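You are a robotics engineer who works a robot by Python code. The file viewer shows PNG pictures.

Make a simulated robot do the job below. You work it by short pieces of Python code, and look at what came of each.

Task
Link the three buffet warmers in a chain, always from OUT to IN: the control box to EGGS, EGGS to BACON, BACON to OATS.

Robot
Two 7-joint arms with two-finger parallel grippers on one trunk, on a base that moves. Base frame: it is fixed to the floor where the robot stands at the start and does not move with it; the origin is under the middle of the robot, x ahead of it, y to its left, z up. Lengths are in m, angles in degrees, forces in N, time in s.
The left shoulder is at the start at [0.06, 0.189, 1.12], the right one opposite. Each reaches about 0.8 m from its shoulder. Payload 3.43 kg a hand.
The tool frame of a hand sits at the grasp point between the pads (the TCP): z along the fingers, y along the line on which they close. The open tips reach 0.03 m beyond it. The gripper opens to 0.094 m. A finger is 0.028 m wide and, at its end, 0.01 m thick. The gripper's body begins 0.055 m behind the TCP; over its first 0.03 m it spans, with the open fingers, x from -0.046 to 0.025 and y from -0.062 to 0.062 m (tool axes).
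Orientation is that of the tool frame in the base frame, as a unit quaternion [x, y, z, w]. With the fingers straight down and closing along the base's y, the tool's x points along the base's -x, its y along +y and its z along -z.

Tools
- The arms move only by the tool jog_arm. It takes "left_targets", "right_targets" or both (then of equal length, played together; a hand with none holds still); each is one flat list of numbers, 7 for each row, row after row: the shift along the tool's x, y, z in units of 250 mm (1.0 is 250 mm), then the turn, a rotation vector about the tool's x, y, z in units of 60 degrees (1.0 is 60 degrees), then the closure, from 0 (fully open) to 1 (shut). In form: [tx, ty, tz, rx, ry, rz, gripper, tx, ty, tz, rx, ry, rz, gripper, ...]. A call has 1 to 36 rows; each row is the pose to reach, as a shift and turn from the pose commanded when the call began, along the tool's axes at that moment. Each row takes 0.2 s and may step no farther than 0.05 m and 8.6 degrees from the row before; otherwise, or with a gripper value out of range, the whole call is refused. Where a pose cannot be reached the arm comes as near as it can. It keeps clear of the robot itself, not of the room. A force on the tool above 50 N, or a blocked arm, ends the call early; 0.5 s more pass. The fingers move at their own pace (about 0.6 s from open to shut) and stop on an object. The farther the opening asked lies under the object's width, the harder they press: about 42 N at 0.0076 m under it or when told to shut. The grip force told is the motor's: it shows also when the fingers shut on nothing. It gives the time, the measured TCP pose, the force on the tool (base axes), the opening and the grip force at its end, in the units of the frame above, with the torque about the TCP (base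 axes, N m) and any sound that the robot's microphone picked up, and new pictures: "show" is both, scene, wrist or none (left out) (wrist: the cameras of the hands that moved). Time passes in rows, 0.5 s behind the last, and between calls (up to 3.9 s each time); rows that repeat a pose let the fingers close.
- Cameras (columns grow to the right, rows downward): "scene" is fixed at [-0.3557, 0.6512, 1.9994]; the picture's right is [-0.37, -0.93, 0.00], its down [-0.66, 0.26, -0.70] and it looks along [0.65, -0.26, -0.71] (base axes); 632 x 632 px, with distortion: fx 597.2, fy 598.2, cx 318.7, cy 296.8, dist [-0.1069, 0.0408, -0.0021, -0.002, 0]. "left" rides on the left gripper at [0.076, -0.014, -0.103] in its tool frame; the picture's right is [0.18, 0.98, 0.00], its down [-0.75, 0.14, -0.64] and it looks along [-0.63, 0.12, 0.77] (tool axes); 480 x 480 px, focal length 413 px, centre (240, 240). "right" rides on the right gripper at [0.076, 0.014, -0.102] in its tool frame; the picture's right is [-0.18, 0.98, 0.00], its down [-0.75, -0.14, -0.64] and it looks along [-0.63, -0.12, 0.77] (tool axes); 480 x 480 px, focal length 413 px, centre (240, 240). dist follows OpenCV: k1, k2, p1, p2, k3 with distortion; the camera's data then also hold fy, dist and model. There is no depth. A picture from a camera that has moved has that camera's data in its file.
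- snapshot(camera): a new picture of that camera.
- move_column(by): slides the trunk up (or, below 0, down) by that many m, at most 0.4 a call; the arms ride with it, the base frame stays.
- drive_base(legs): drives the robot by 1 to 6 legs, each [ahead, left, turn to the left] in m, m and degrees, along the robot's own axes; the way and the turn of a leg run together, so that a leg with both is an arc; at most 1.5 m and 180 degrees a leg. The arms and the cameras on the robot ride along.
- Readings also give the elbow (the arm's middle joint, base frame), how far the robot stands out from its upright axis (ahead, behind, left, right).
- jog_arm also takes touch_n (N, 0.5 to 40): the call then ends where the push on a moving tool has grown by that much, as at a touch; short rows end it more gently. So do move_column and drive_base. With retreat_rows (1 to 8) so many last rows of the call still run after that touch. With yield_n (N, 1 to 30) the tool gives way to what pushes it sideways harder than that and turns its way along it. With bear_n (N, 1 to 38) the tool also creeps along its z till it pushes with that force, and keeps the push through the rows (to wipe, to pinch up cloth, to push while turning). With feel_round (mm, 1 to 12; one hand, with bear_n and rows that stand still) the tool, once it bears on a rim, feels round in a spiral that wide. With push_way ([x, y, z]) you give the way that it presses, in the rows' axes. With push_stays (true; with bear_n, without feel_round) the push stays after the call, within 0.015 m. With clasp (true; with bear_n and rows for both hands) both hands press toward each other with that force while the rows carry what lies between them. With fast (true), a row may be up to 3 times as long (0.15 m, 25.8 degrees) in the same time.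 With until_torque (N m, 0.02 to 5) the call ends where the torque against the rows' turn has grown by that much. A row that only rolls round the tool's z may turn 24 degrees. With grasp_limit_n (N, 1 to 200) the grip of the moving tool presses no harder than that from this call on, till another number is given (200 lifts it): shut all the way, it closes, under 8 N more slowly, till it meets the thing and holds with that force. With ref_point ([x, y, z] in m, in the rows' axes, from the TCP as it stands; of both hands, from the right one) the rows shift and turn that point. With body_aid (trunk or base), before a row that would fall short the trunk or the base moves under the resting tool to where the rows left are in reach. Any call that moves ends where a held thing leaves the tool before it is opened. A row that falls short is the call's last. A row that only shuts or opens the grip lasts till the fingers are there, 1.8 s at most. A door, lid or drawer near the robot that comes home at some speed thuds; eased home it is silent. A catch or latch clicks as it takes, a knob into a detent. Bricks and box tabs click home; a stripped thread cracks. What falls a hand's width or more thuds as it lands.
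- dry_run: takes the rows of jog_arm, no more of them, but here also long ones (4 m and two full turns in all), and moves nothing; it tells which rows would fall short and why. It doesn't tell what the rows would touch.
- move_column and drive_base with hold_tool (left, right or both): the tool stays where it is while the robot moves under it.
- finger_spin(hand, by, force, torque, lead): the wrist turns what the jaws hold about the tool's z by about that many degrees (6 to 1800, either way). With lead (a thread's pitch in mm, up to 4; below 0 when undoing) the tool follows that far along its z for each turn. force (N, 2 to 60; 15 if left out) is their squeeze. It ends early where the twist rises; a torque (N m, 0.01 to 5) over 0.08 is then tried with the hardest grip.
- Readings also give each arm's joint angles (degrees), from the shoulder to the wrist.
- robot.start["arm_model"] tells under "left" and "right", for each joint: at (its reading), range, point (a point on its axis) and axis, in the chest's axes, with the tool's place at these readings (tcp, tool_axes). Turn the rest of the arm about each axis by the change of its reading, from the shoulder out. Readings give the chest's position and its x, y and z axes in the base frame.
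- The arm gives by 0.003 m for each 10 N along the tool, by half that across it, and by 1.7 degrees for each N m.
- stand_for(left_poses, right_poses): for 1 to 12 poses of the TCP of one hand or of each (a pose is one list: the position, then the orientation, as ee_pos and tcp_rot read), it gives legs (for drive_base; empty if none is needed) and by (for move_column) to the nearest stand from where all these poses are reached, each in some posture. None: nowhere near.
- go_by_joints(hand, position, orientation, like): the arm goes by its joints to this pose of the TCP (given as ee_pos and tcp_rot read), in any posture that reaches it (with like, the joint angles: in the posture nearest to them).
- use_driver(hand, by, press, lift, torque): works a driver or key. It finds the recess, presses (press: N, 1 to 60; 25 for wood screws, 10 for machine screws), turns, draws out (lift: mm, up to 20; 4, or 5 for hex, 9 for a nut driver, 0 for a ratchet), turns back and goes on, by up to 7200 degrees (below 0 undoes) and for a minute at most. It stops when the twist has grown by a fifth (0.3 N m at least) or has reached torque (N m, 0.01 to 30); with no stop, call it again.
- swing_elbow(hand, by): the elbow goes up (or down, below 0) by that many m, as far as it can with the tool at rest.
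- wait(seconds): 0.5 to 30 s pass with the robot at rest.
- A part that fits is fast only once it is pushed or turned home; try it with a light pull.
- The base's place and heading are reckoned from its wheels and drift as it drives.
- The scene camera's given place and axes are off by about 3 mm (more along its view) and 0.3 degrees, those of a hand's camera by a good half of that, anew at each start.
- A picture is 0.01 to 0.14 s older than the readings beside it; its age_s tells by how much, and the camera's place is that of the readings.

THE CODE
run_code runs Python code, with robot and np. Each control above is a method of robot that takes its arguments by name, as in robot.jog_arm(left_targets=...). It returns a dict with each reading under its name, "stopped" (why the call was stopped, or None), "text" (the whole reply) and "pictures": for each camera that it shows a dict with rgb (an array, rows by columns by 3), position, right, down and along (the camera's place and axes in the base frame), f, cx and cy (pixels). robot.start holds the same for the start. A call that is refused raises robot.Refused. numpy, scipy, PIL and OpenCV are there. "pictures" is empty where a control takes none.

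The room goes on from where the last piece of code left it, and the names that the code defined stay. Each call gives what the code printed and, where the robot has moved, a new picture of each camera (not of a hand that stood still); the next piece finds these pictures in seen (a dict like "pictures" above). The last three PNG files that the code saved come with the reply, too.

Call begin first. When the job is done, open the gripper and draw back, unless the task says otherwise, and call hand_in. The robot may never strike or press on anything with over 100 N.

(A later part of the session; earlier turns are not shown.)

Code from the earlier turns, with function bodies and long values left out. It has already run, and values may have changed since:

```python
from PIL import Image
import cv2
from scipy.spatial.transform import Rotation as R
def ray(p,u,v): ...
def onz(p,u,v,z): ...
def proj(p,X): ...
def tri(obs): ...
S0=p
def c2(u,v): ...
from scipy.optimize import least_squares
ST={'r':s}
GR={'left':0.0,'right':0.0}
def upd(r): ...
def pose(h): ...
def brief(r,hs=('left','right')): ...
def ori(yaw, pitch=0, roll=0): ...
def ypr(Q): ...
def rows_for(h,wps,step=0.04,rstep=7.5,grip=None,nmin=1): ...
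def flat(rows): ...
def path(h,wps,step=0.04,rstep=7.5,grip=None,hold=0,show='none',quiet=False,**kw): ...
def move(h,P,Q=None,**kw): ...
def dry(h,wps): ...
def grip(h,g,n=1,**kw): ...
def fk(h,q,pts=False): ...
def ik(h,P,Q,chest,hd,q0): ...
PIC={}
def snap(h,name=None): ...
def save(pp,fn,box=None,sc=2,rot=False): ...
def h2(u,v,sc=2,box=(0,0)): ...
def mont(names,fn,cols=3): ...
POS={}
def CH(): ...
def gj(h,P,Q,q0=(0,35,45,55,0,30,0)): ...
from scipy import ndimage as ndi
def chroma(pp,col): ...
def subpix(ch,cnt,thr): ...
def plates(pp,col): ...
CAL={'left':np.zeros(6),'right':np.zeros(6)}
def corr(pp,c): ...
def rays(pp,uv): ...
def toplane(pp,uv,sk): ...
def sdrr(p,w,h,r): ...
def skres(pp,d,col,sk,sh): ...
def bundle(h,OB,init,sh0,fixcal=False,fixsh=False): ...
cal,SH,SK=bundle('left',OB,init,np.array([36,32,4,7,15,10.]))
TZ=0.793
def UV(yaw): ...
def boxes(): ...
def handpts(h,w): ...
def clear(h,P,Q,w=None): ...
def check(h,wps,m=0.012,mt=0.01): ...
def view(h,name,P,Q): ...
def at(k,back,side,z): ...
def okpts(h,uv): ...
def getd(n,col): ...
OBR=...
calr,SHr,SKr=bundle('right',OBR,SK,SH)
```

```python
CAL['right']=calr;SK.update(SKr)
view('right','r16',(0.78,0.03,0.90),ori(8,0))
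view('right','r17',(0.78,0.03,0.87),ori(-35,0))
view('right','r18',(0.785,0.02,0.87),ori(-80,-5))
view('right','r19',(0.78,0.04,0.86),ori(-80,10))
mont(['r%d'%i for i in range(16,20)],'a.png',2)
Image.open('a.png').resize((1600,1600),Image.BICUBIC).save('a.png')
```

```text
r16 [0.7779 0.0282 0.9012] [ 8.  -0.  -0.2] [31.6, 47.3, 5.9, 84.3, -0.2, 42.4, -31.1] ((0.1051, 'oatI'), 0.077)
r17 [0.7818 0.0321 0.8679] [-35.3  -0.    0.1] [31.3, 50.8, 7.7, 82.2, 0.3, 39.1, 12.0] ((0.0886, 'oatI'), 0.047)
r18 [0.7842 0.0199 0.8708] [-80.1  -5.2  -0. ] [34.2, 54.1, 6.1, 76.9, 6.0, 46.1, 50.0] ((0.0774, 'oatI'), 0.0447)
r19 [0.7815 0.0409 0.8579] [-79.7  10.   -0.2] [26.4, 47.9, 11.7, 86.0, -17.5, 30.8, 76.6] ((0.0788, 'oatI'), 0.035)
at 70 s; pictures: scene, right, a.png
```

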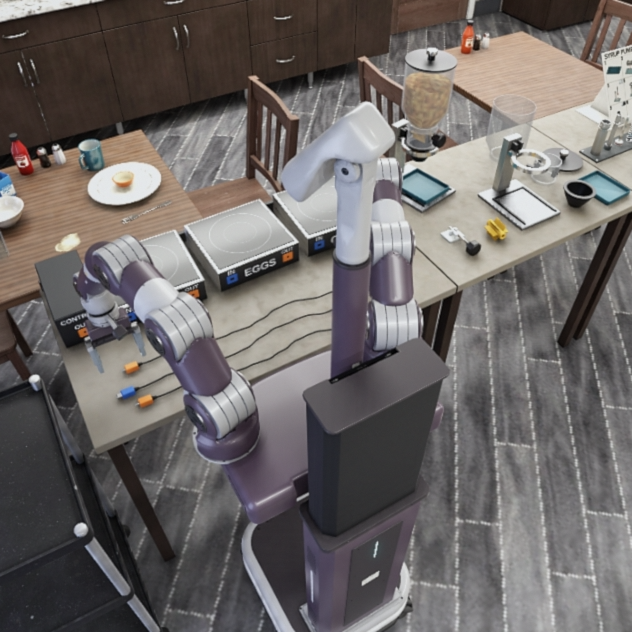

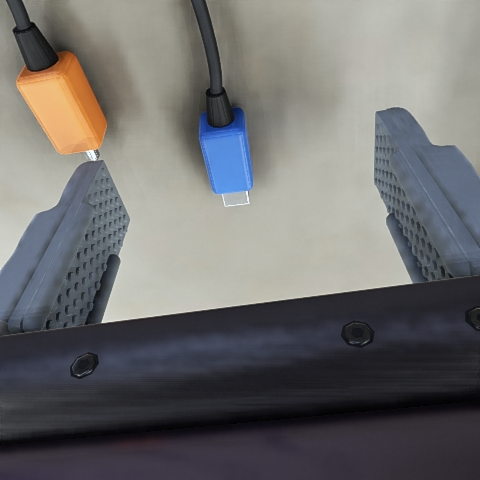

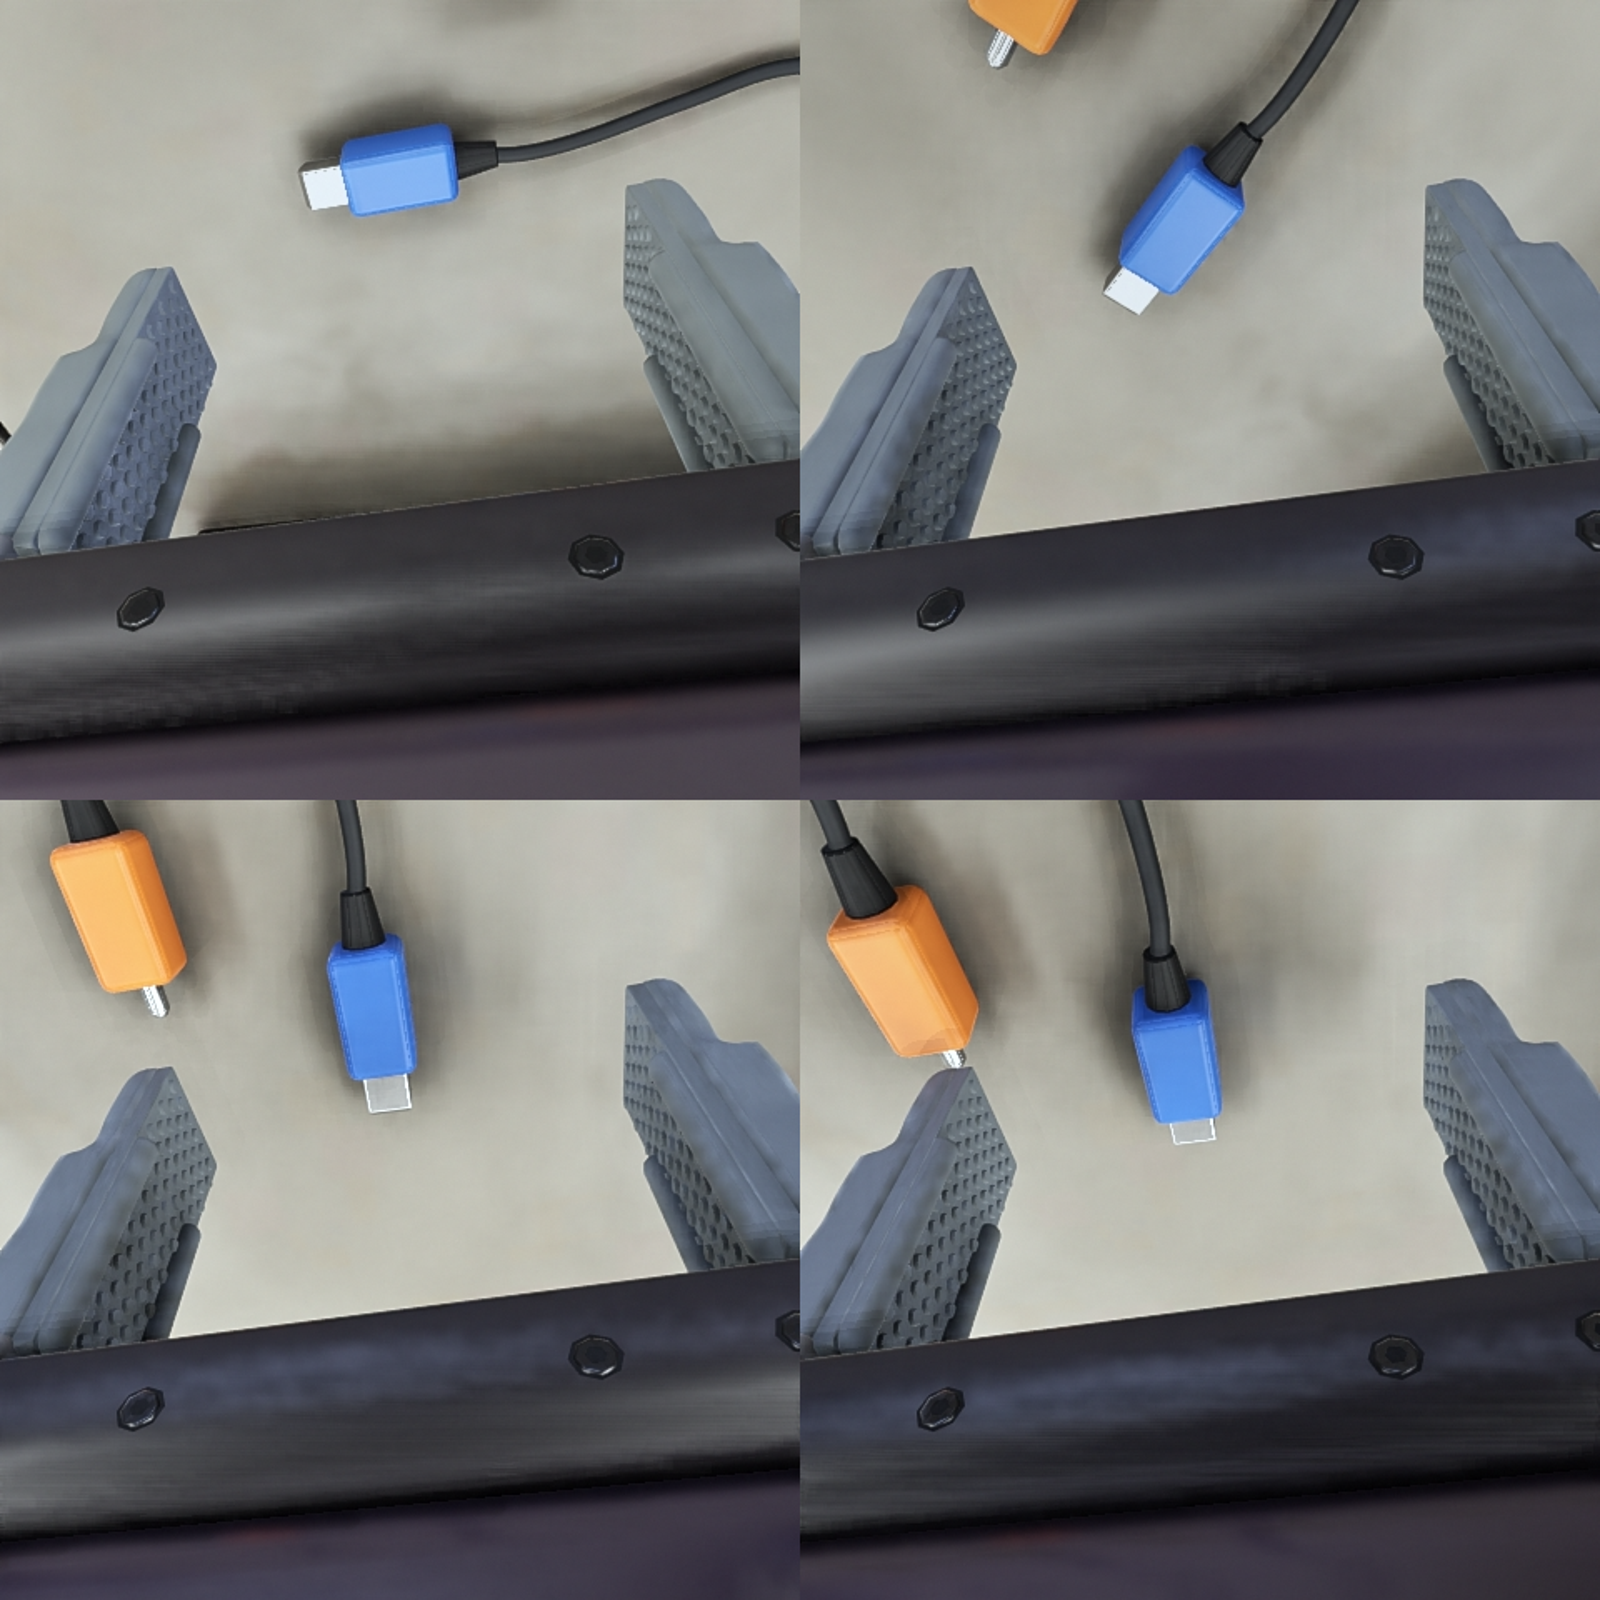

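```python
def cp(n): return corr(PIC[n],CAL['left' if n[0]=='l' else 'right'])
def blobs(pp,col,amin=400):
    ch=chroma(pp,col);thr=70
    m=(ndi.gaussian_filter(ch,0.7)>thr).astype(np.uint8)
    cs,hi=cv2.findContours(m,cv2.RETR_EXTERNAL,cv2.CHAIN_APPROX_NONE);res=[]
    for c in cs:
        if cv2.contourArea(c)<amin: continue
        hull=cv2.convexHull(c);pts=c[:,0]
        keep=np.array([cv2.pointPolygonTest(hull,(float(x),float(y)),True)<1.2 and 3<x<476 and 3<y<476 for x,y in pts])
        if keep.sum()<10: continue
        o=subpix(ch,pts[keep],thr)
        if len(o)>10: res.append(dict(out=o,c=pts.mean(0),A=cv2.contourArea(c)))
    return res
def plugR(yaw,pitch=0,roll=0): return R.from_euler('ZYX',[yaw,-pitch,roll],degrees=True)
def silres(pp,uv,C,Rp,dim):
    d=Rp.inv().apply(rays(pp,uv));d/=np.linalg.norm(d,axis=1)[:,None];o=Rp.inv().apply(pp['position']-C)*1000
    t0=-(d@o);hs=np.array(dim[:3])/2-dim[3]
    def sd(t):
        q=np.abs(o+d*t[:,None])-hs
        return np.linalg.norm(np.maximum(q,0),axis=1)+np.minimum(q.max(1),0)-dim[3]
    a=t0-30;b=t0+30
    for _ in range(28):
        m1=a+(b-a)*0.382;m2=a+(b-a)*0.618;k=sd(m1)<sd(m2);b=np.where(k,m2,b);a=np.where(k,a,m1)
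    return sd((a+b)/2)
def nearblob(n,col,C):
    pp=cp(n);u=proj(pp,C);return min(blobs(pp,col),key=lambda d:np.linalg.norm(d['c']-u))
def fitplug(names,col,C,yaw,dim,free_dim=False,z=None,tilt=False):
    D=[(cp(n),nearblob(n,col,C)['out']) for n in names];nv=len(D)
    x0=np.r_[np.array(C)*1000,yaw,0,0,dim,np.zeros(3*nv)]
    def f(x,rob):
        res=[(x[6:10]-dim)*(0.01 if free_dim else 100),x[4:6]*(0.01 if tilt else 30),x[10:]/0.4,[0 if z is None else (x[2]-z*1000)*3]]
        for i,(pp,uv) in enumerate(D):
            e=silres(pp,uv,(x[:3]+x[10+3*i:13+3*i])/1000,plugR(*x[3:6]),x[6:10]);res.append(rob*np.arcsinh(e/rob)/0.4)
        return np.concatenate(res)
    x=least_squares(f,x0,args=(10,),diff_step=None,x_scale=1,jac='3-point' if False else '2-point',max_nfev=40).x
    o=least_squares(f,x,args=(0.3,),max_nfev=40);x=o.x
    print(col,'C',x[:3].round(1),'ypr',x[3:6].round(1),'dim',x[6:10].round(2),'rms',round(np.sqrt(np.mean(o.fun**2))*0.4,3))
    return x[:3]/1000,x[3:6],x[6:10]
C,a,DB=fitplug(['r16','r17','r18','r19'],'b',(0.784,0.022,0.80),-80,np.array([34,18,16,2.]),True,tilt=True)
C2,a2,DO=fitplug(['r0','r18','r19'],'o',(0.724,0.047,0.80),-80,np.array([34,18,16,2.]),True)
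fitplug(['l0','l17'],'o',(0.69,0.755,0.80),98,np.array([34,18,16,2.]),True)
fitplug(['l0','l17'],'b',(0.61,0.775,0.80),98,np.array([34,18,16,2.]),True)
save(PIC['r16'],'a.png',(160,50,320,150),7);save(PIC['r18'],'b.png',(10,0,280,200),5)
```

```text
b C [776.5  28.6 806.7] ypr [-82.4   0.1  -0.6] dim [31.97 18.1  18.01  3.06] rms 0.107
o C [719.1  54.5 813.2] ypr [-81.   0.   0.] dim [30.99 18.67 10.24 -1.56] rms 0.241
o C [682.7 751.9 807. ] ypr [97.4  0.   0. ] dim [32.46 18.09 19.61  3.87] rms 0.075
b C [607.9 773.5 806.6] ypr [98.8  0.  -0. ] dim [32.01 18.2  16.59  3.15] rms 0.084
at 70 s; pictures: a.png, b.png
```

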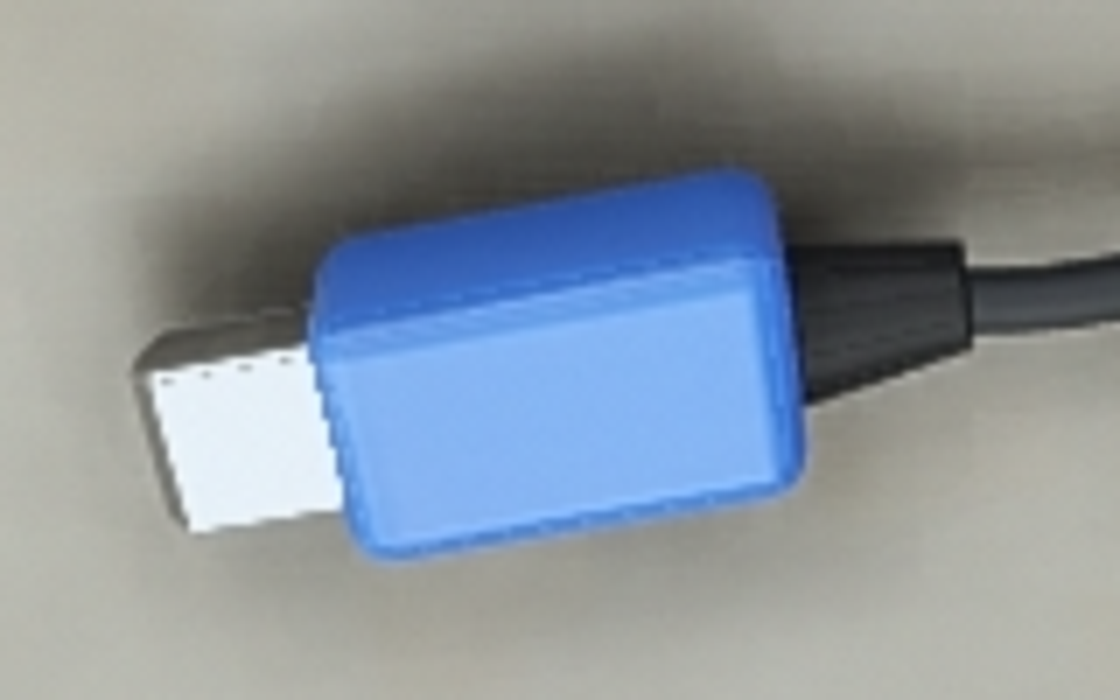

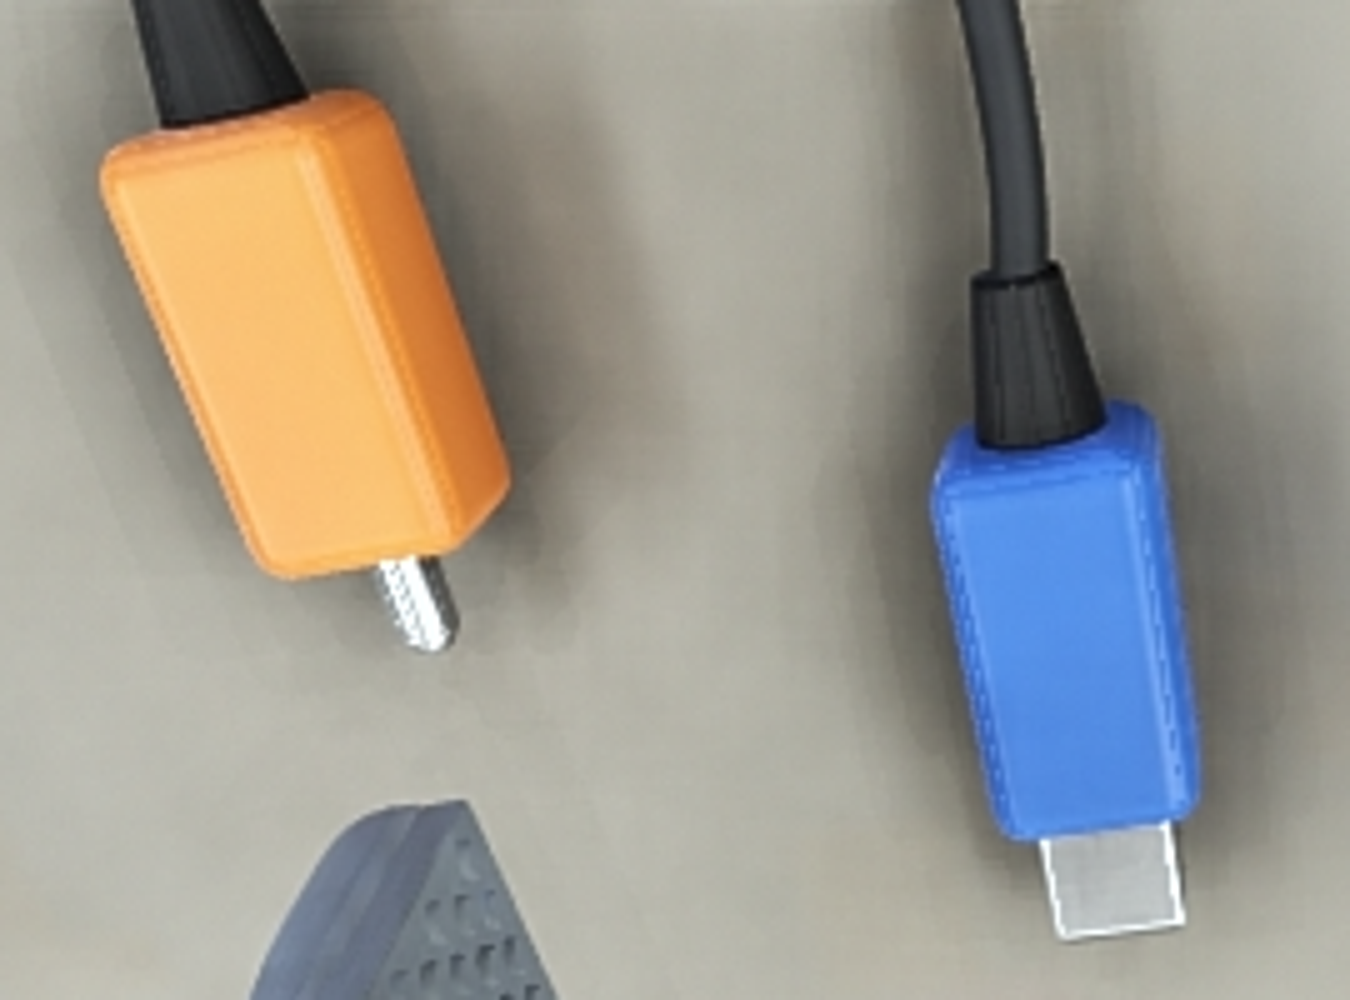

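```python
TZ=0.7977;DIM=np.array([32,18,18,3.])
def tcp_for(C,yaw,pitch,back=0.003,gz=0.0245):
    u,v=UV(yaw);Q=ori(yaw,pitch);return np.array(C)-u*back-Q.apply([0,0,gz]),Q
def fine(h,P,Q,tol=0.0005,n=3,**kw):
    for i in range(n):
        r=move(h,P,Q,hold=2,quiet=True,**kw)
        p1,q1=pose(h)
        if r['stopped'] or (np.linalg.norm(p1-P)<tol and np.degrees((q1.inv()*Q).magnitude())<0.35): break
    brief(r,(h,));return r
P,Q=tcp_for(C,a[0],8)
fine('right',P+[0,0,0.03],Q,grip=0.52)
snap('right','r20')
C,a,_=fitplug(['r20'],'b',C,a[0],DIM,z=0.8067)
```

```text
t 72.6 stopped: None
  right [0.7757 0.0348 0.8616] ypr [-82.3   7.9   0.2] F [-0.5, -0.1, -0.6] M [0.01, 0.01, 0.02] w 0.0453 g 0.1 q [28.0, 47.4, 11.5, 86.4, -13.2, 31.3, 73.8]
b C [777.4  28.5 806.3] ypr [-82.3  -0.   -0. ] dim [32. 18. 18.  3.] rms 0.094
at 73 s; pictures: scene, right
```

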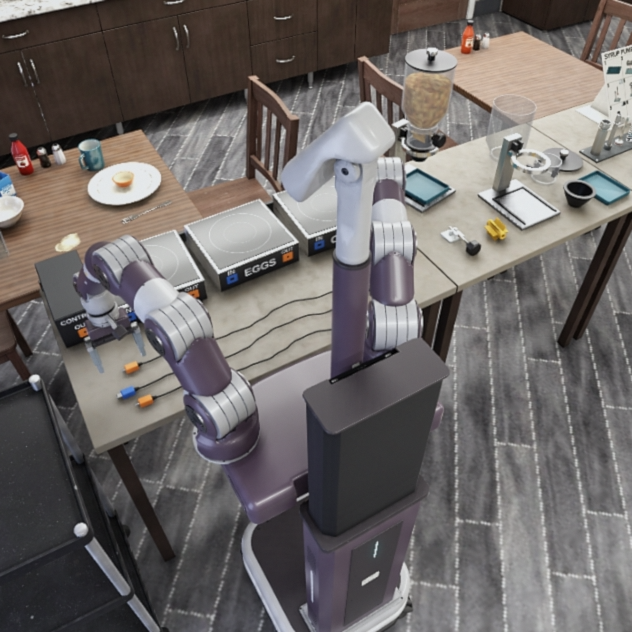

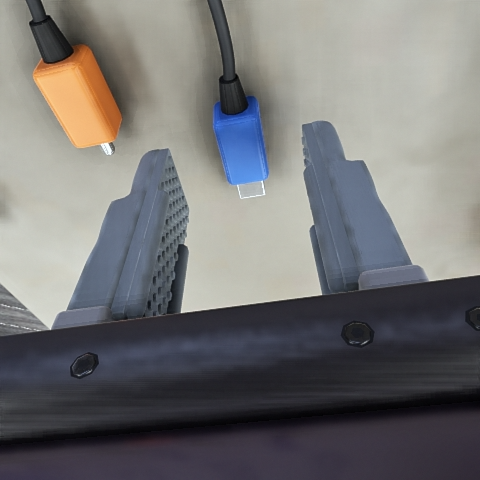

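```python
P,Q=tcp_for(np.r_[C[:2],0.8067],a[0],8)
print(P)
move('right',P+[0,0,0.008],Q,step=0.01,hold=1)
r=move('right',P+[0,0,-0.006],Q,step=0.0015,touch_n=3)
print(r['text'][-300:])
```

```text
[0.7766 0.0348 0.831 ]
t 73.6 stopped: None
  right [0.7765 0.036  0.8385] ypr [-82.3   8.3  -0.2] F [0.2, 0.6, 0.1] M [0.01, -0.03, 0.0] w 0.0453 g 0.0 q [27.7, 50.5, 12.4, 84.5, -15.0, 29.6, 75.8]
t 75.5 stopped: stopped in row 7 (right hand): the force on the tool changed by as much as was asked; the commanded pose now lies on the row's line, as far along as the tool got
  right [0.7773 0.0333 0.8322] ypr [-82.4   8.2  -0.1] F [0.3, 0.2, 0.0] M [0.01, 0.01, -0.02] w 0.0453 g 0.1 q [27.9, 51.4, 12.6, 83.8, -15.2, 29.2, 75.9]
.369, 0.469]
chest position: [0.2572, 0.3933, 1.1074]
chest axes: [[0.9893, 0.146, -0.0021], [-0.146, 0.9893, 0.0003], [0.0021, 0.0, 1.0]]
stopped in row 7 (right hand): the force on the tool changed by as much as was asked; the commanded pose now lies on the row's line, as far along as the tool got
at 75 s; pictures: scene, right
```

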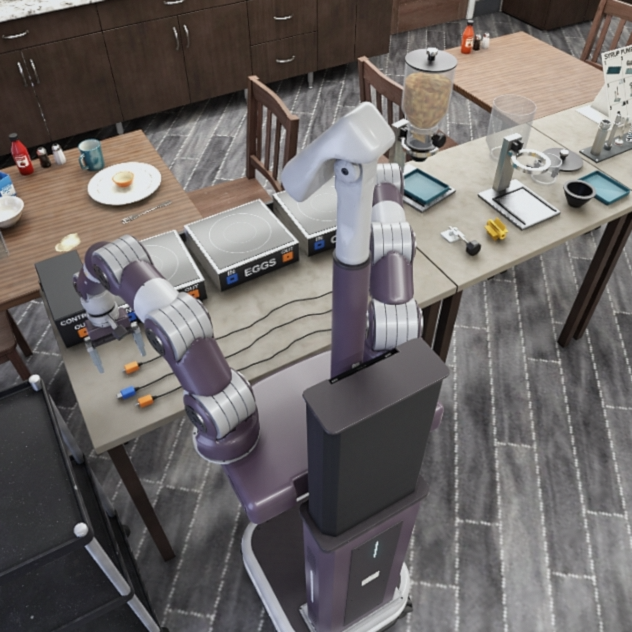

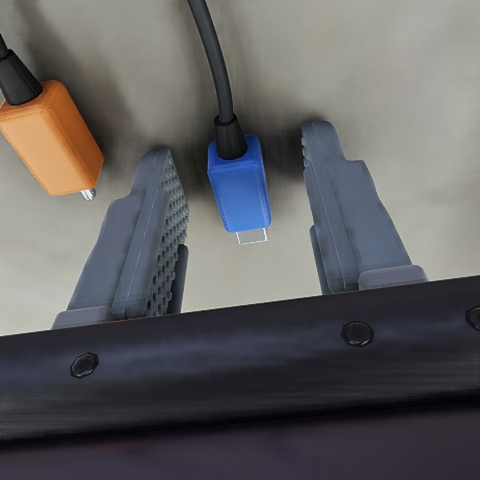

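```python
def rel(h,d,rot=(0,0,0),n=None,step=0.01,hold=1,grip=None,quiet=False,**kw):
    # shift d (base axes, m) and turn rot (base axes rotvec, deg) from the commanded pose
    P,Q=pose(h);dt=Q.inv().apply(np.array(d,float));rt=Q.inv().apply(np.array(rot,float))
    g=GR[h] if grip is None else grip
    n=n or int(max(1,np.ceil(np.linalg.norm(dt)/step),np.ceil(np.linalg.norm(rt)/5)))
    rows=[list(dt*i/n/0.25)+list(rt*i/n/60)+[g] for i in range(1,n+1)];rows+=[rows[-1]]*hold
    r=upd(robot.jog_arm(**{h+'_targets':flat(rows)},show='none',**kw));GR[h]=g
    if not quiet: brief(r,(h,))
    return r
rel('right',(0,0,0.0005))
snap('right','r21');POS['r21']=pose('right')
fitplug(['r21'],'b',C,a[0],DIM,z=0.8067)
grip('right',0.75);grip('right',1.0,2)
snap('right','r22');POS['r22']=pose('right')
rel('right',(0,0,0.04))
snap('right','r23');POS['r23']=pose('right')
save(PIC['r22'],'a.png',(140,80,340,300),4);save(PIC['r23'],'b.png',(140,80,340,300),4)
```

```text
t 75.9 stopped: None
  right [0.7772 0.0332 0.8322] ypr [-82.2   7.8   0.1] F [0.0, 0.6, 0.8] M [-0.01, 0.03, -0.01] w 0.0453 g 0.0 q [28.1, 51.4, 12.5, 83.9, -14.2, 29.1, 74.8]
b C [777.9  26.7 806.9] ypr [-82.2   0.   -0. ] dim [32. 18. 18.  3.] rms 0.111
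t 76.5 stopped: None
  right [0.7772 0.0334 0.8322] ypr [-82.2   7.7   0. ] F [0.1, -0.2, -0.4] M [0.01, 0.01, -0.01] w 0.0231 g 0.0 q [28.1, 51.4, 12.5, 83.8, -14.2, 29.2, 74.8]
t 77.3 stopped: None
  right [0.7772 0.0336 0.8321] ypr [-82.2   7.8  -0. ] F [-0.4, -0.3, -0.4] M [0.01, 0.0, 0.01] w 0.0166 g 42.2 q [28.1, 51.5, 12.4, 83.8, -14.2, 29.3, 74.7]
t 78.5 stopped: None
  right [0.776  0.0346 0.8714] ypr [-82.2   7.8  -0. ] F [-1.0, 0.7, -0.3] M [0.01, -0.01, -0.02] w 0.0166 g 42.2 q [28.0, 46.5, 11.2, 86.0, -12.7, 33.2, 73.1]
at 79 s; pictures: scene, right, a.png, b.png
```

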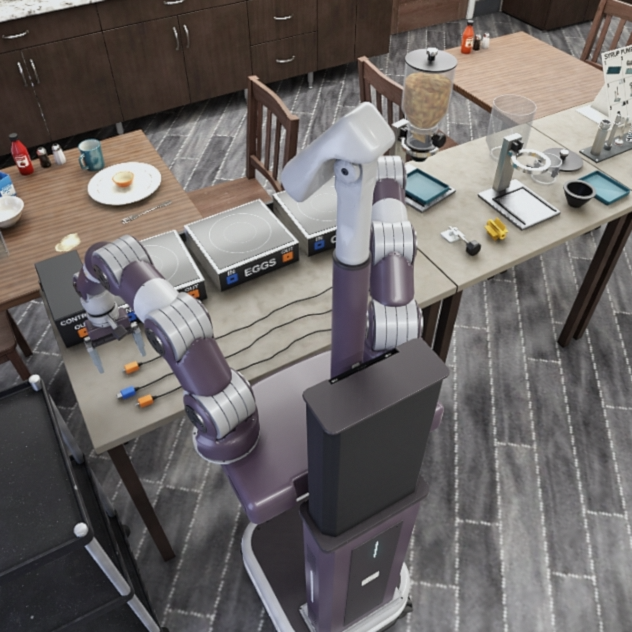

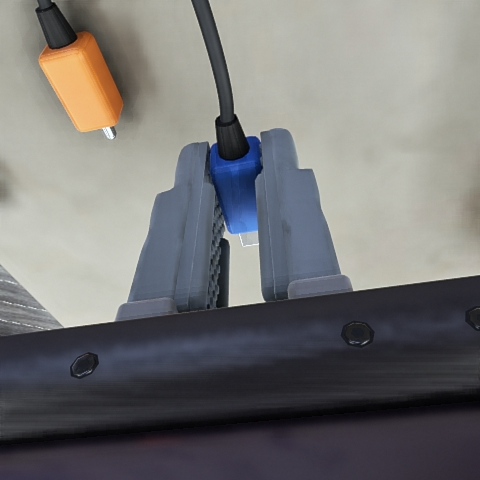

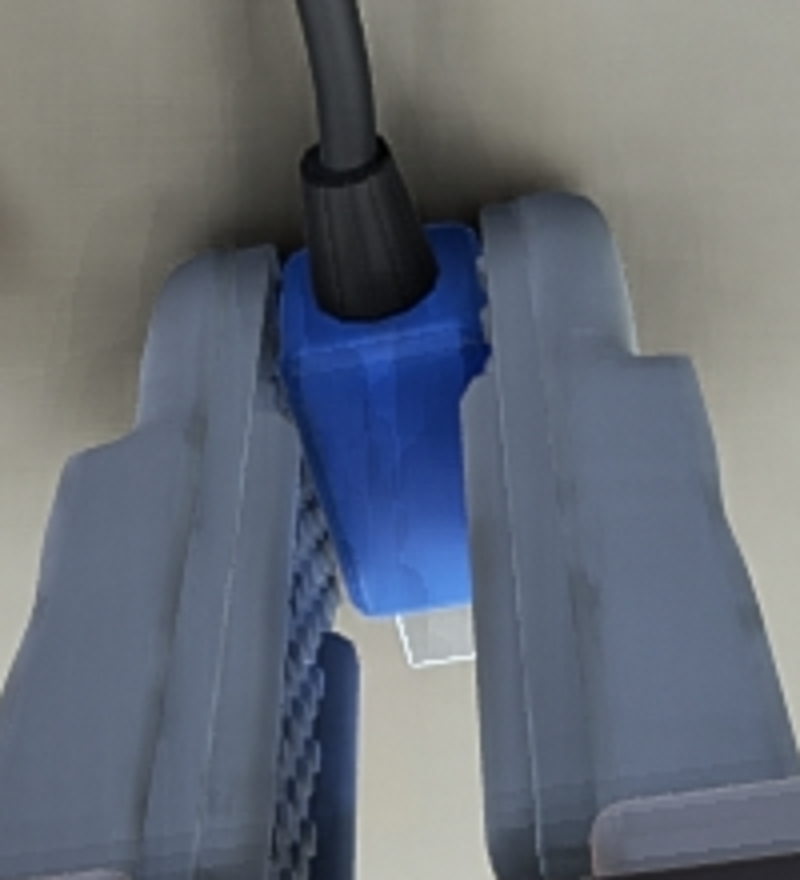

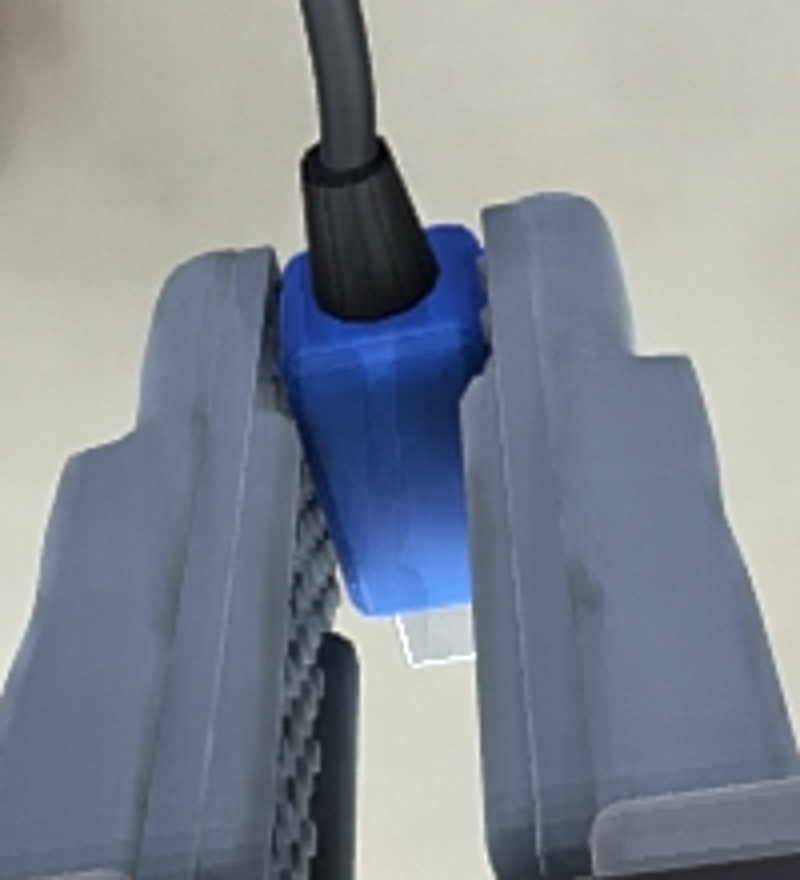

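```python
def camM(pp): return np.array([pp['right'],pp['down'],pp['along']]).T
def refit(n,col,C,ang,z=None,tilt=False):
    pp=cp(n);uv=nearblob(n,col,C)['out'];x0=np.r_[np.array(C)*1000,ang];x=x0.copy()
    for it,th in enumerate((1.5,0.6,0.4)):
        e=silres(pp,uv,x[:3]/1000,plugR(*x[3:]),DIM);k=np.abs(e)<th
        def f(y): return np.r_[silres(pp,uv[k],y[:3]/1000,plugR(*y[3:]),DIM)/0.3,(y[:3]-x0[:3])/[1,1,0.1 if z is None else z],(y[3:]-x0[3:])/[0.5,3 if tilt else 0.02,0.02]]
        x=least_squares(f,x).x
    print('refit',(x-x0).round(2),'used',k.sum(),'of',len(k))
    return x[:3]/1000,x[3:]
def inhand(h,npre,npost,col,C,yaw):
    C1,a1,_=fitplug([npre],col,C,yaw,DIM,z=C[2])
    # carry the pose through the camera frame
    p0,p1=cp(npre),cp(npost);T=camM(p1)@camM(p0).T
    C1=T@(C1-p0['position'])+p1['position']
    P,Q=POS[npost];y=ypr(Q)
    C2,a2=refit(npost,col,C1,[y[0],0,0])
    H=dict(col=col,ct=Q.inv().apply(C2-P),Rt=Q.inv()*plugR(*a2),cc=camM(p1).T@(C2-p1['position']),Rc=camM(p1).T@plugR(*a2).as_matrix())
    print('plug in tool',(H['ct']*1000).round(1),'ang',a2.round(1),y.round(1));return H
H=inhand('right','r21','r22','b',np.r_[C[:2],0.8067],a[0])
def plug_target(H,k,gap,dz=0,dv=0):
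    # gap: from the body's front face to the socket face
    u,v=UV(SK[k][3]);Q=plugR(SK[k][3])*H['Rt'].inv()
    Cc=SK[k][:3]-u*(gap+0.016)+v*dv+[0,0,dz];return Cc-Q.apply(H['ct']),Q
P,Q=plug_target(H,'eggI',0.06)
print(P,ypr(Q))
w=[((0.79,0.10,0.89),ori(-55,8)),((0.80,0.25,0.89),ori(-15,8)),(P+[0,0,0.02],Q)]
print(check('right',w))
path('right',w,step=0.02,rstep=5,hold=2)
```

```text
b C [777.9  26.7 806.9] ypr [-82.2   0.   -0. ] dim [32. 18. 18.  3.] rms 0.111
refit [ 0.91 -0.87  0.04  1.    0.   -0.  ] used 78 of 120
plug in tool [-3.6 -0.2 26.8] ang [-81.2   0.   -0. ] [-82.2   7.8  -0. ]
[0.7924 0.4147 0.8599] [ 8.9426  7.7975 -0.0422]
((0.0649, 'eggI'), 0.0439)
t 84.3 stopped: None
  right [0.7944 0.4157 0.8787] ypr [ 8.6  8.  -0.3] F [0.0, -0.2, 0.3] M [0.01, 0.0, 0.02] w 0.0166 g 41.8 q [-16.4, 46.8, 11.0, 83.4, -4.6, 31.1, 20.0]
at 84 s; pictures: scene, right
```

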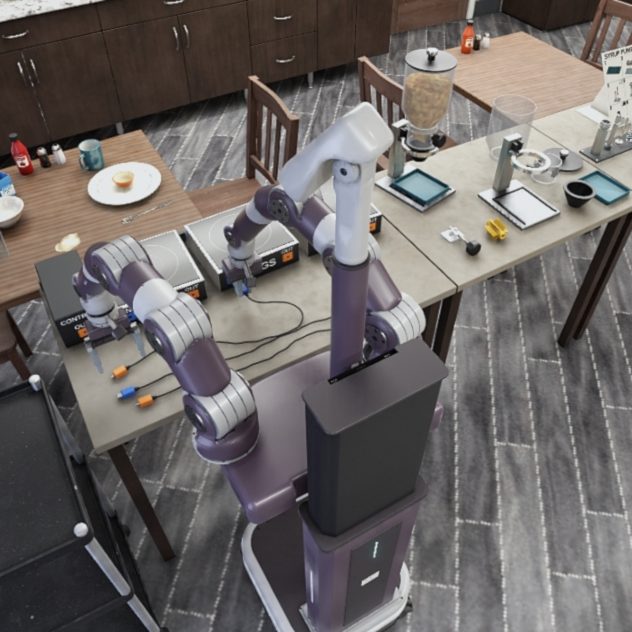

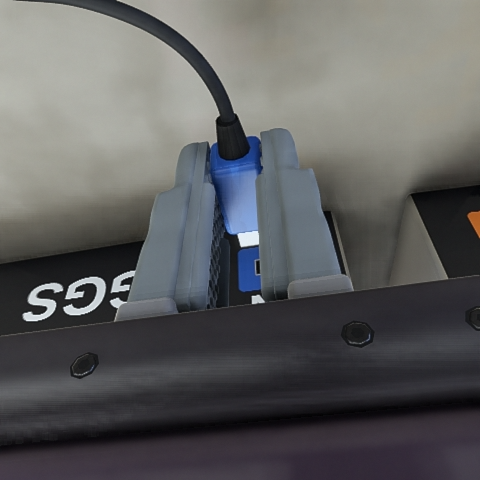

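```python
def pj(pp,X): return proj(pp,X)-0.5
def plugnow(H,pp):
    M=camM(pp);return pp['position']+M@H['cc'],R.from_matrix(M@H['Rc'])
def overlay(n,H,k,fn,box=(190,170,310,310),sc=7,sk=None):
    pp=cp(n);im=np.array(Image.fromarray(pp['rgb']).crop(box).resize(((box[2]-box[0])*sc,(box[3]-box[1])*sc),Image.BICUBIC))
    def poly(X,c):
        q=np.array([(pj(pp,x)-box[:2]+0.5)*sc for x in X]);cv2.polylines(im,[np.int32(q*16)],True,c,1,cv2.LINE_AA,4)
    sk=SK[k] if sk is None else sk
    u,v=UV(sk[3]);z=np.array([0,0,1.]);sq=[(1,1),(1,-1),(-1,-1),(-1,1)];ci=[(np.cos(t),np.sin(t)) for t in np.linspace(0,2*np.pi,24)]
    poly([sk[:3]+v*a*SH[0]/2000+z*b*SH[1]/2000 for a,b in sq],(0,255,0))
    if k[-1]=='I': poly([sk[:3]+v*a*SH[4]/2000+z*b*SH[5]/2000 for a,b in sq],(0,255,0))
    else: poly([sk[:3]+v*a*SH[3]/2000+z*b*SH[3]/2000 for a,b in ci],(0,255,0))
    if H:
        C,Rp=plugnow(H,pp)
        if H['col']=='b': poly([C+Rp.apply([0.016+LT,a*0.006,b*0.004]) for a,b in sq],(255,0,0))
        else: poly([C+Rp.apply([0.016+LT,a*0.00275,b*0.00275]) for a,b in ci],(255,0,0))
    Image.fromarray(im).save(fn)
LT=0.013
P,Q=plug_target(H,'eggI',0.035)
move('right',P,Q,hold=2)
snap('right','r24');POS['r24']=pose('right');overlay('r24',H,'eggI','a.png')
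P,Q=plug_target(H,'eggI',0.02)
move('right',P,Q,hold=2,step=0.005)
snap('right','r25');POS['r25']=pose('right');overlay('r25',H,'eggI','b.png')
overlay('r22',H,'eggI','c.png')
```

```text
t 85.3 stopped: None
  right [0.8159 0.4196 0.8609] ypr [ 9.1  8.  -0.3] F [0.7, -0.3, -0.1] M [0.0, 0.01, 0.04] w 0.0166 g 42.5 q [-15.7, 52.8, 9.5, 76.9, -4.1, 33.1, 18.2]
t 86.6 stopped: None
  right [0.8331 0.4212 0.8609] ypr [ 9.1  7.6 -0. ] F [-0.4, 0.2, -0.4] M [0.02, 0.02, 0.06] w 0.0166 g 41.8 q [-15.0, 56.5, 7.5, 71.7, -3.0, 37.0, 16.6]
at 87 s; pictures: scene, right, a.png, b.png, c.png
```

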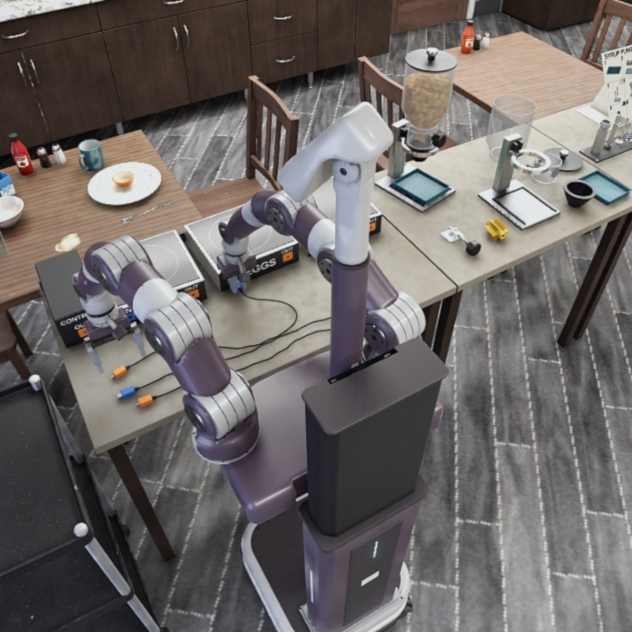

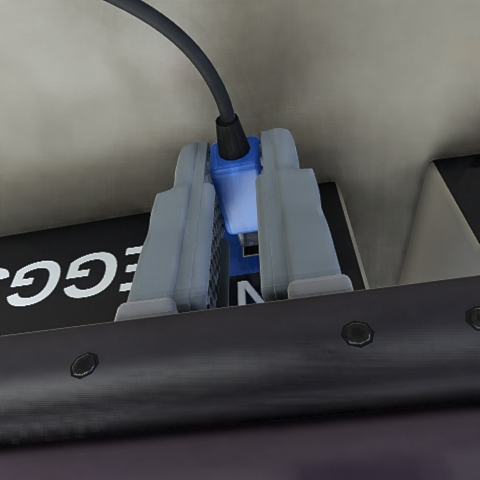

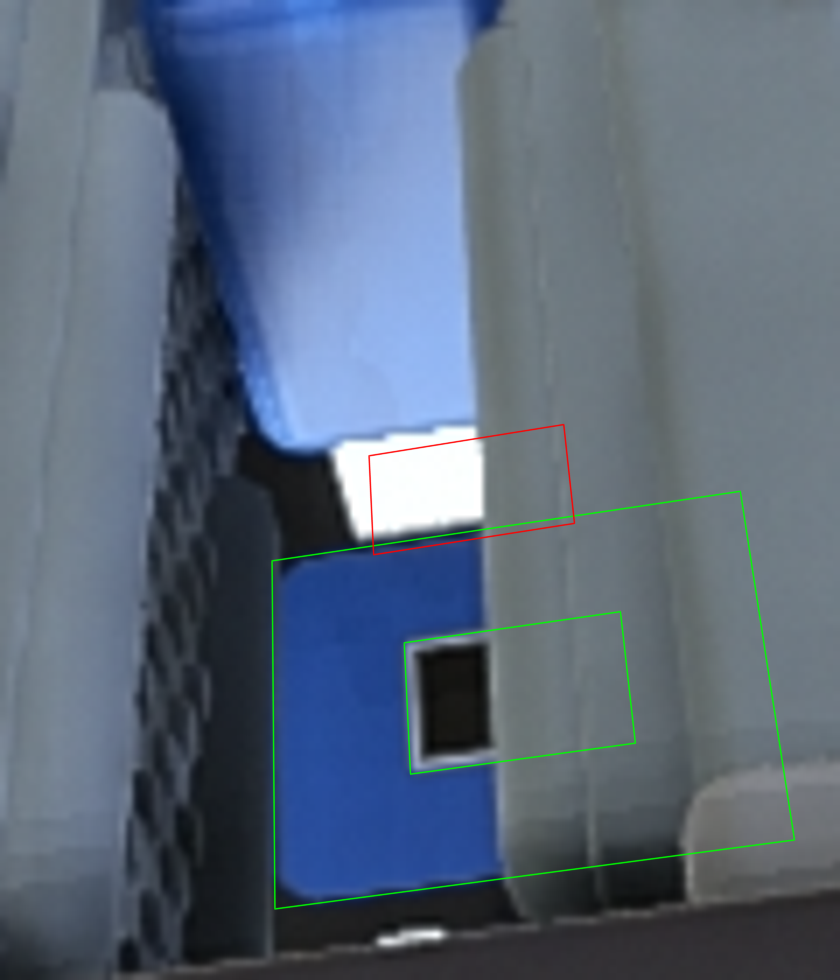

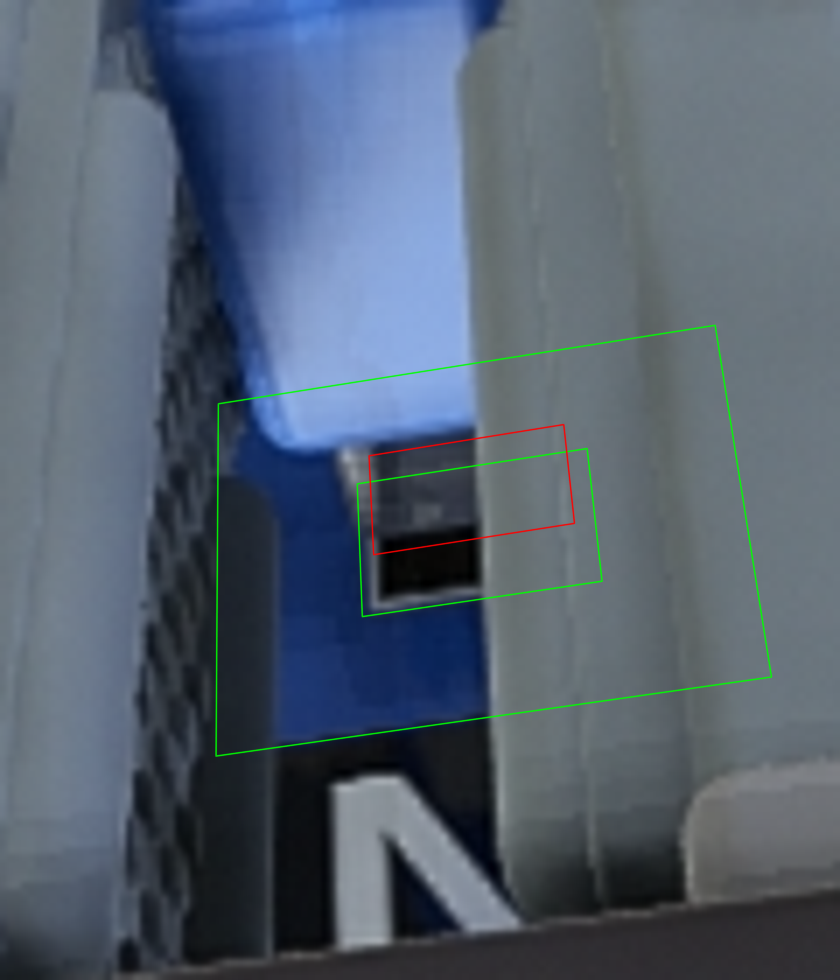

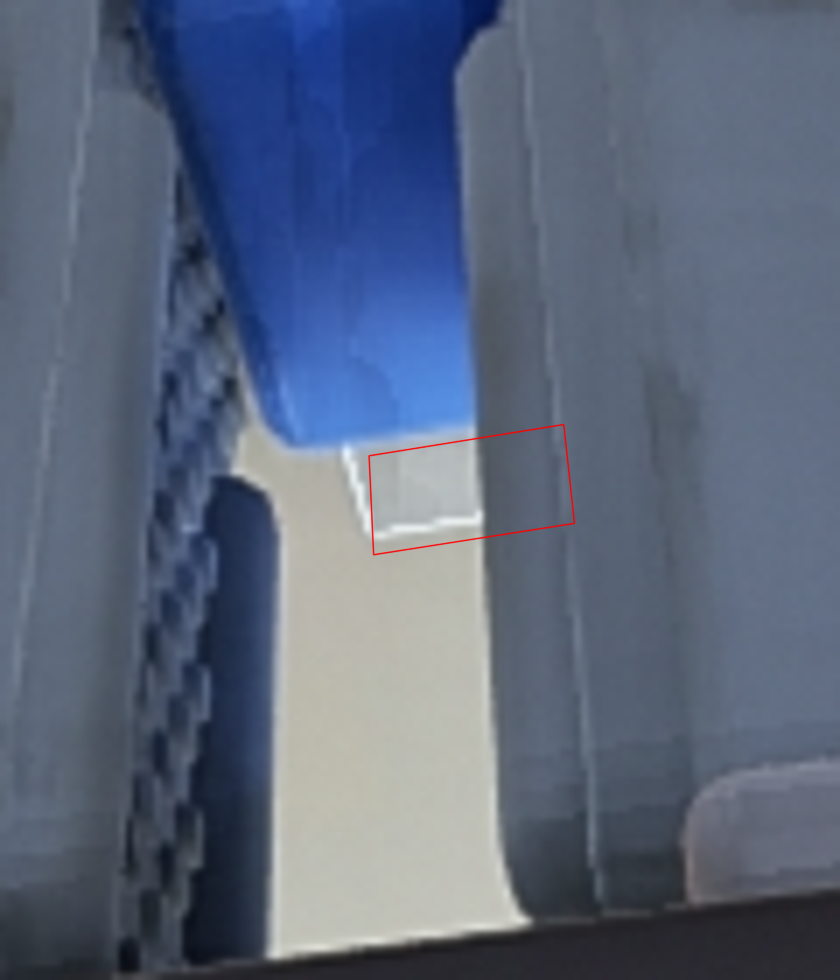

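```python
def state(h,H,k):
    P,Q=pose(h);u,v=UV(SK[k][3]);d=P+Q.apply(H['ct'])-SK[k][:3];F=np.array(ST['r'][h+'_wrist_force'])
    print('   gap %.1f dv %.1f dz %.1f | Fu %.1f Fv %.1f Fz %.1f'%(-(d@u)*1000-16,d@v*1000,d[2]*1000,F@u,F@v,F[2]),ST['r'].get('stopped'))
    t=ST['r']['text'].split('\n');i=[j for j,l in enumerate(t) if l.startswith('chest axes')][0]
    if t[i+1:]: print('   ',t[i+1:])
    for l in t[:i]:
        if 'sound' in l or 'hear' in l: print('   ',l)
u,v=UV(SK['eggI'][3]);Z=np.array([0,0,1.])
rel('right',v*0.0006-Z*0.0005+u*0.003,quiet=True,hold=2);state('right',H,'eggI')
r=rel('right',u*0.012,step=0.001,touch_n=5,quiet=True,hold=2);state('right',H,'eggI')
snap('right','r26');overlay('r26',H,'eggI','a.png')
```

```text
gap 14.8 dv -0.9 dz 1.6 | Fu -0.3 Fv 0.1 Fz -0.7 None
   gap 8.6 dv 0.4 dz -1.7 | Fu -1.6 Fv 1.3 Fz 0.5 stopped in row 11 (right hand): the force on the tool changed by as much as was asked; the commanded pose now lies on the row's line, as far along as the tool got
    ["stopped in row 11 (right hand): the force on the tool changed by as much as was asked; the commanded pose now lies on the row's line, as far along as the tool got"]
at 90 s; pictures: scene, right, a.png
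```

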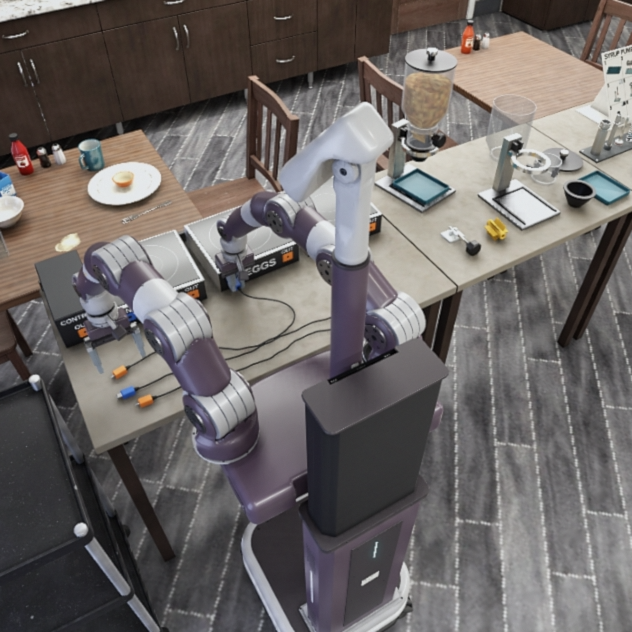

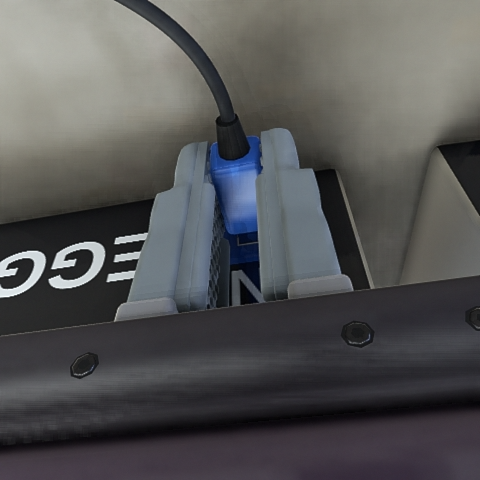

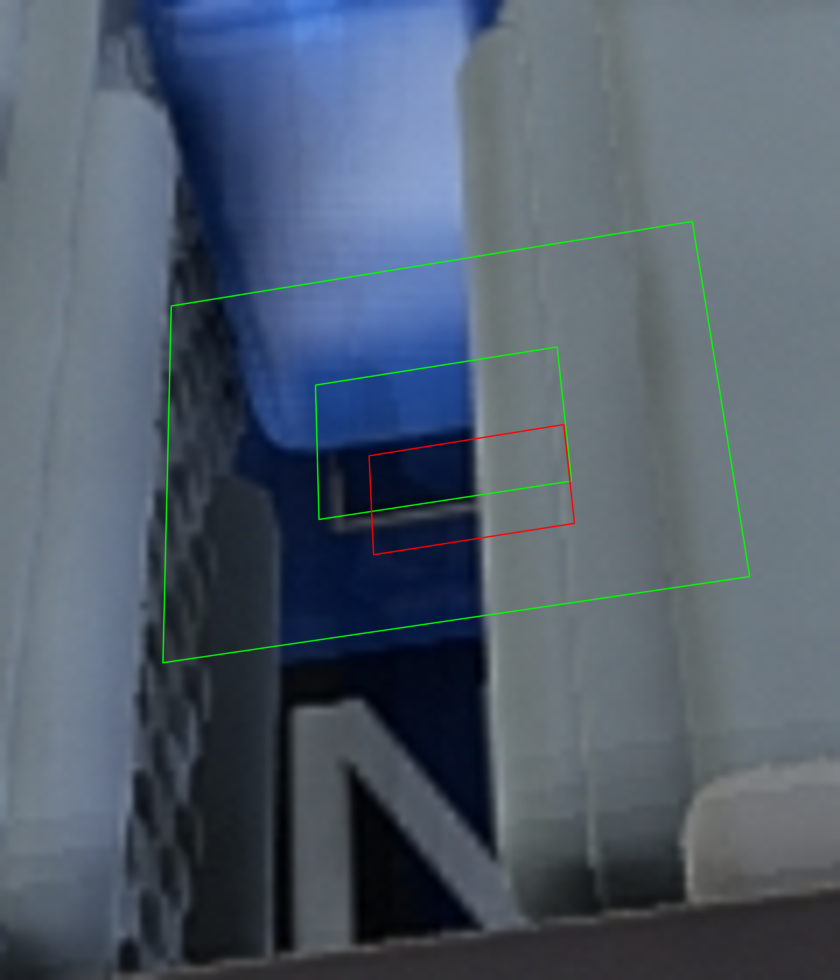

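```python
def push(h,H,k,n,d=0.0015,fmax=14):
    u,v=UV(SK[k][3])
    for i in range(n):
        r=rel(h,u*d,n=2,quiet=True,hold=3);state(h,H,k)
        if -np.array(r[h+'_wrist_force'])@u>fmax or r['stopped']: break
push('right',H,'eggI',10)
snap('right','r27');overlay('r27',H,'eggI','a.png')
```

```text
gap 8.5 dv 0.7 dz -1.7 | Fu -4.2 Fv 0.2 Fz -1.3 None
   gap 6.3 dv 0.6 dz -1.7 | Fu -2.8 Fv 0.4 Fz -3.5 None
   gap 5.3 dv 0.1 dz -1.1 | Fu -4.1 Fv 2.0 Fz -1.2 None
   gap 4.9 dv 0.1 dz -1.1 | Fu -7.5 Fv 0.5 Fz -1.6 None
   gap 4.8 dv -0.9 dz -0.6 | Fu -8.9 Fv 0.8 Fz -0.5 None
   gap 4.9 dv 0.5 dz -1.4 | Fu -12.3 Fv 0.5 Fz 0.2 None
   gap 1.0 dv -0.2 dz -1.6 | Fu -10.4 Fv 1.3 Fz 0.6 None
   gap 0.2 dv -1.0 dz -1.1 | Fu -11.0 Fv 1.1 Fz -0.3 None
    ['heard: snap']
   gap -0.0 dv -1.0 dz -1.1 | Fu -11.7 Fv 3.2 Fz -2.0 None
   gap -0.1 dv -1.1 dz -1.1 | Fu -14.9 Fv 2.6 Fz -0.9 None
at 101 s; pictures: scene, right, a.png
```

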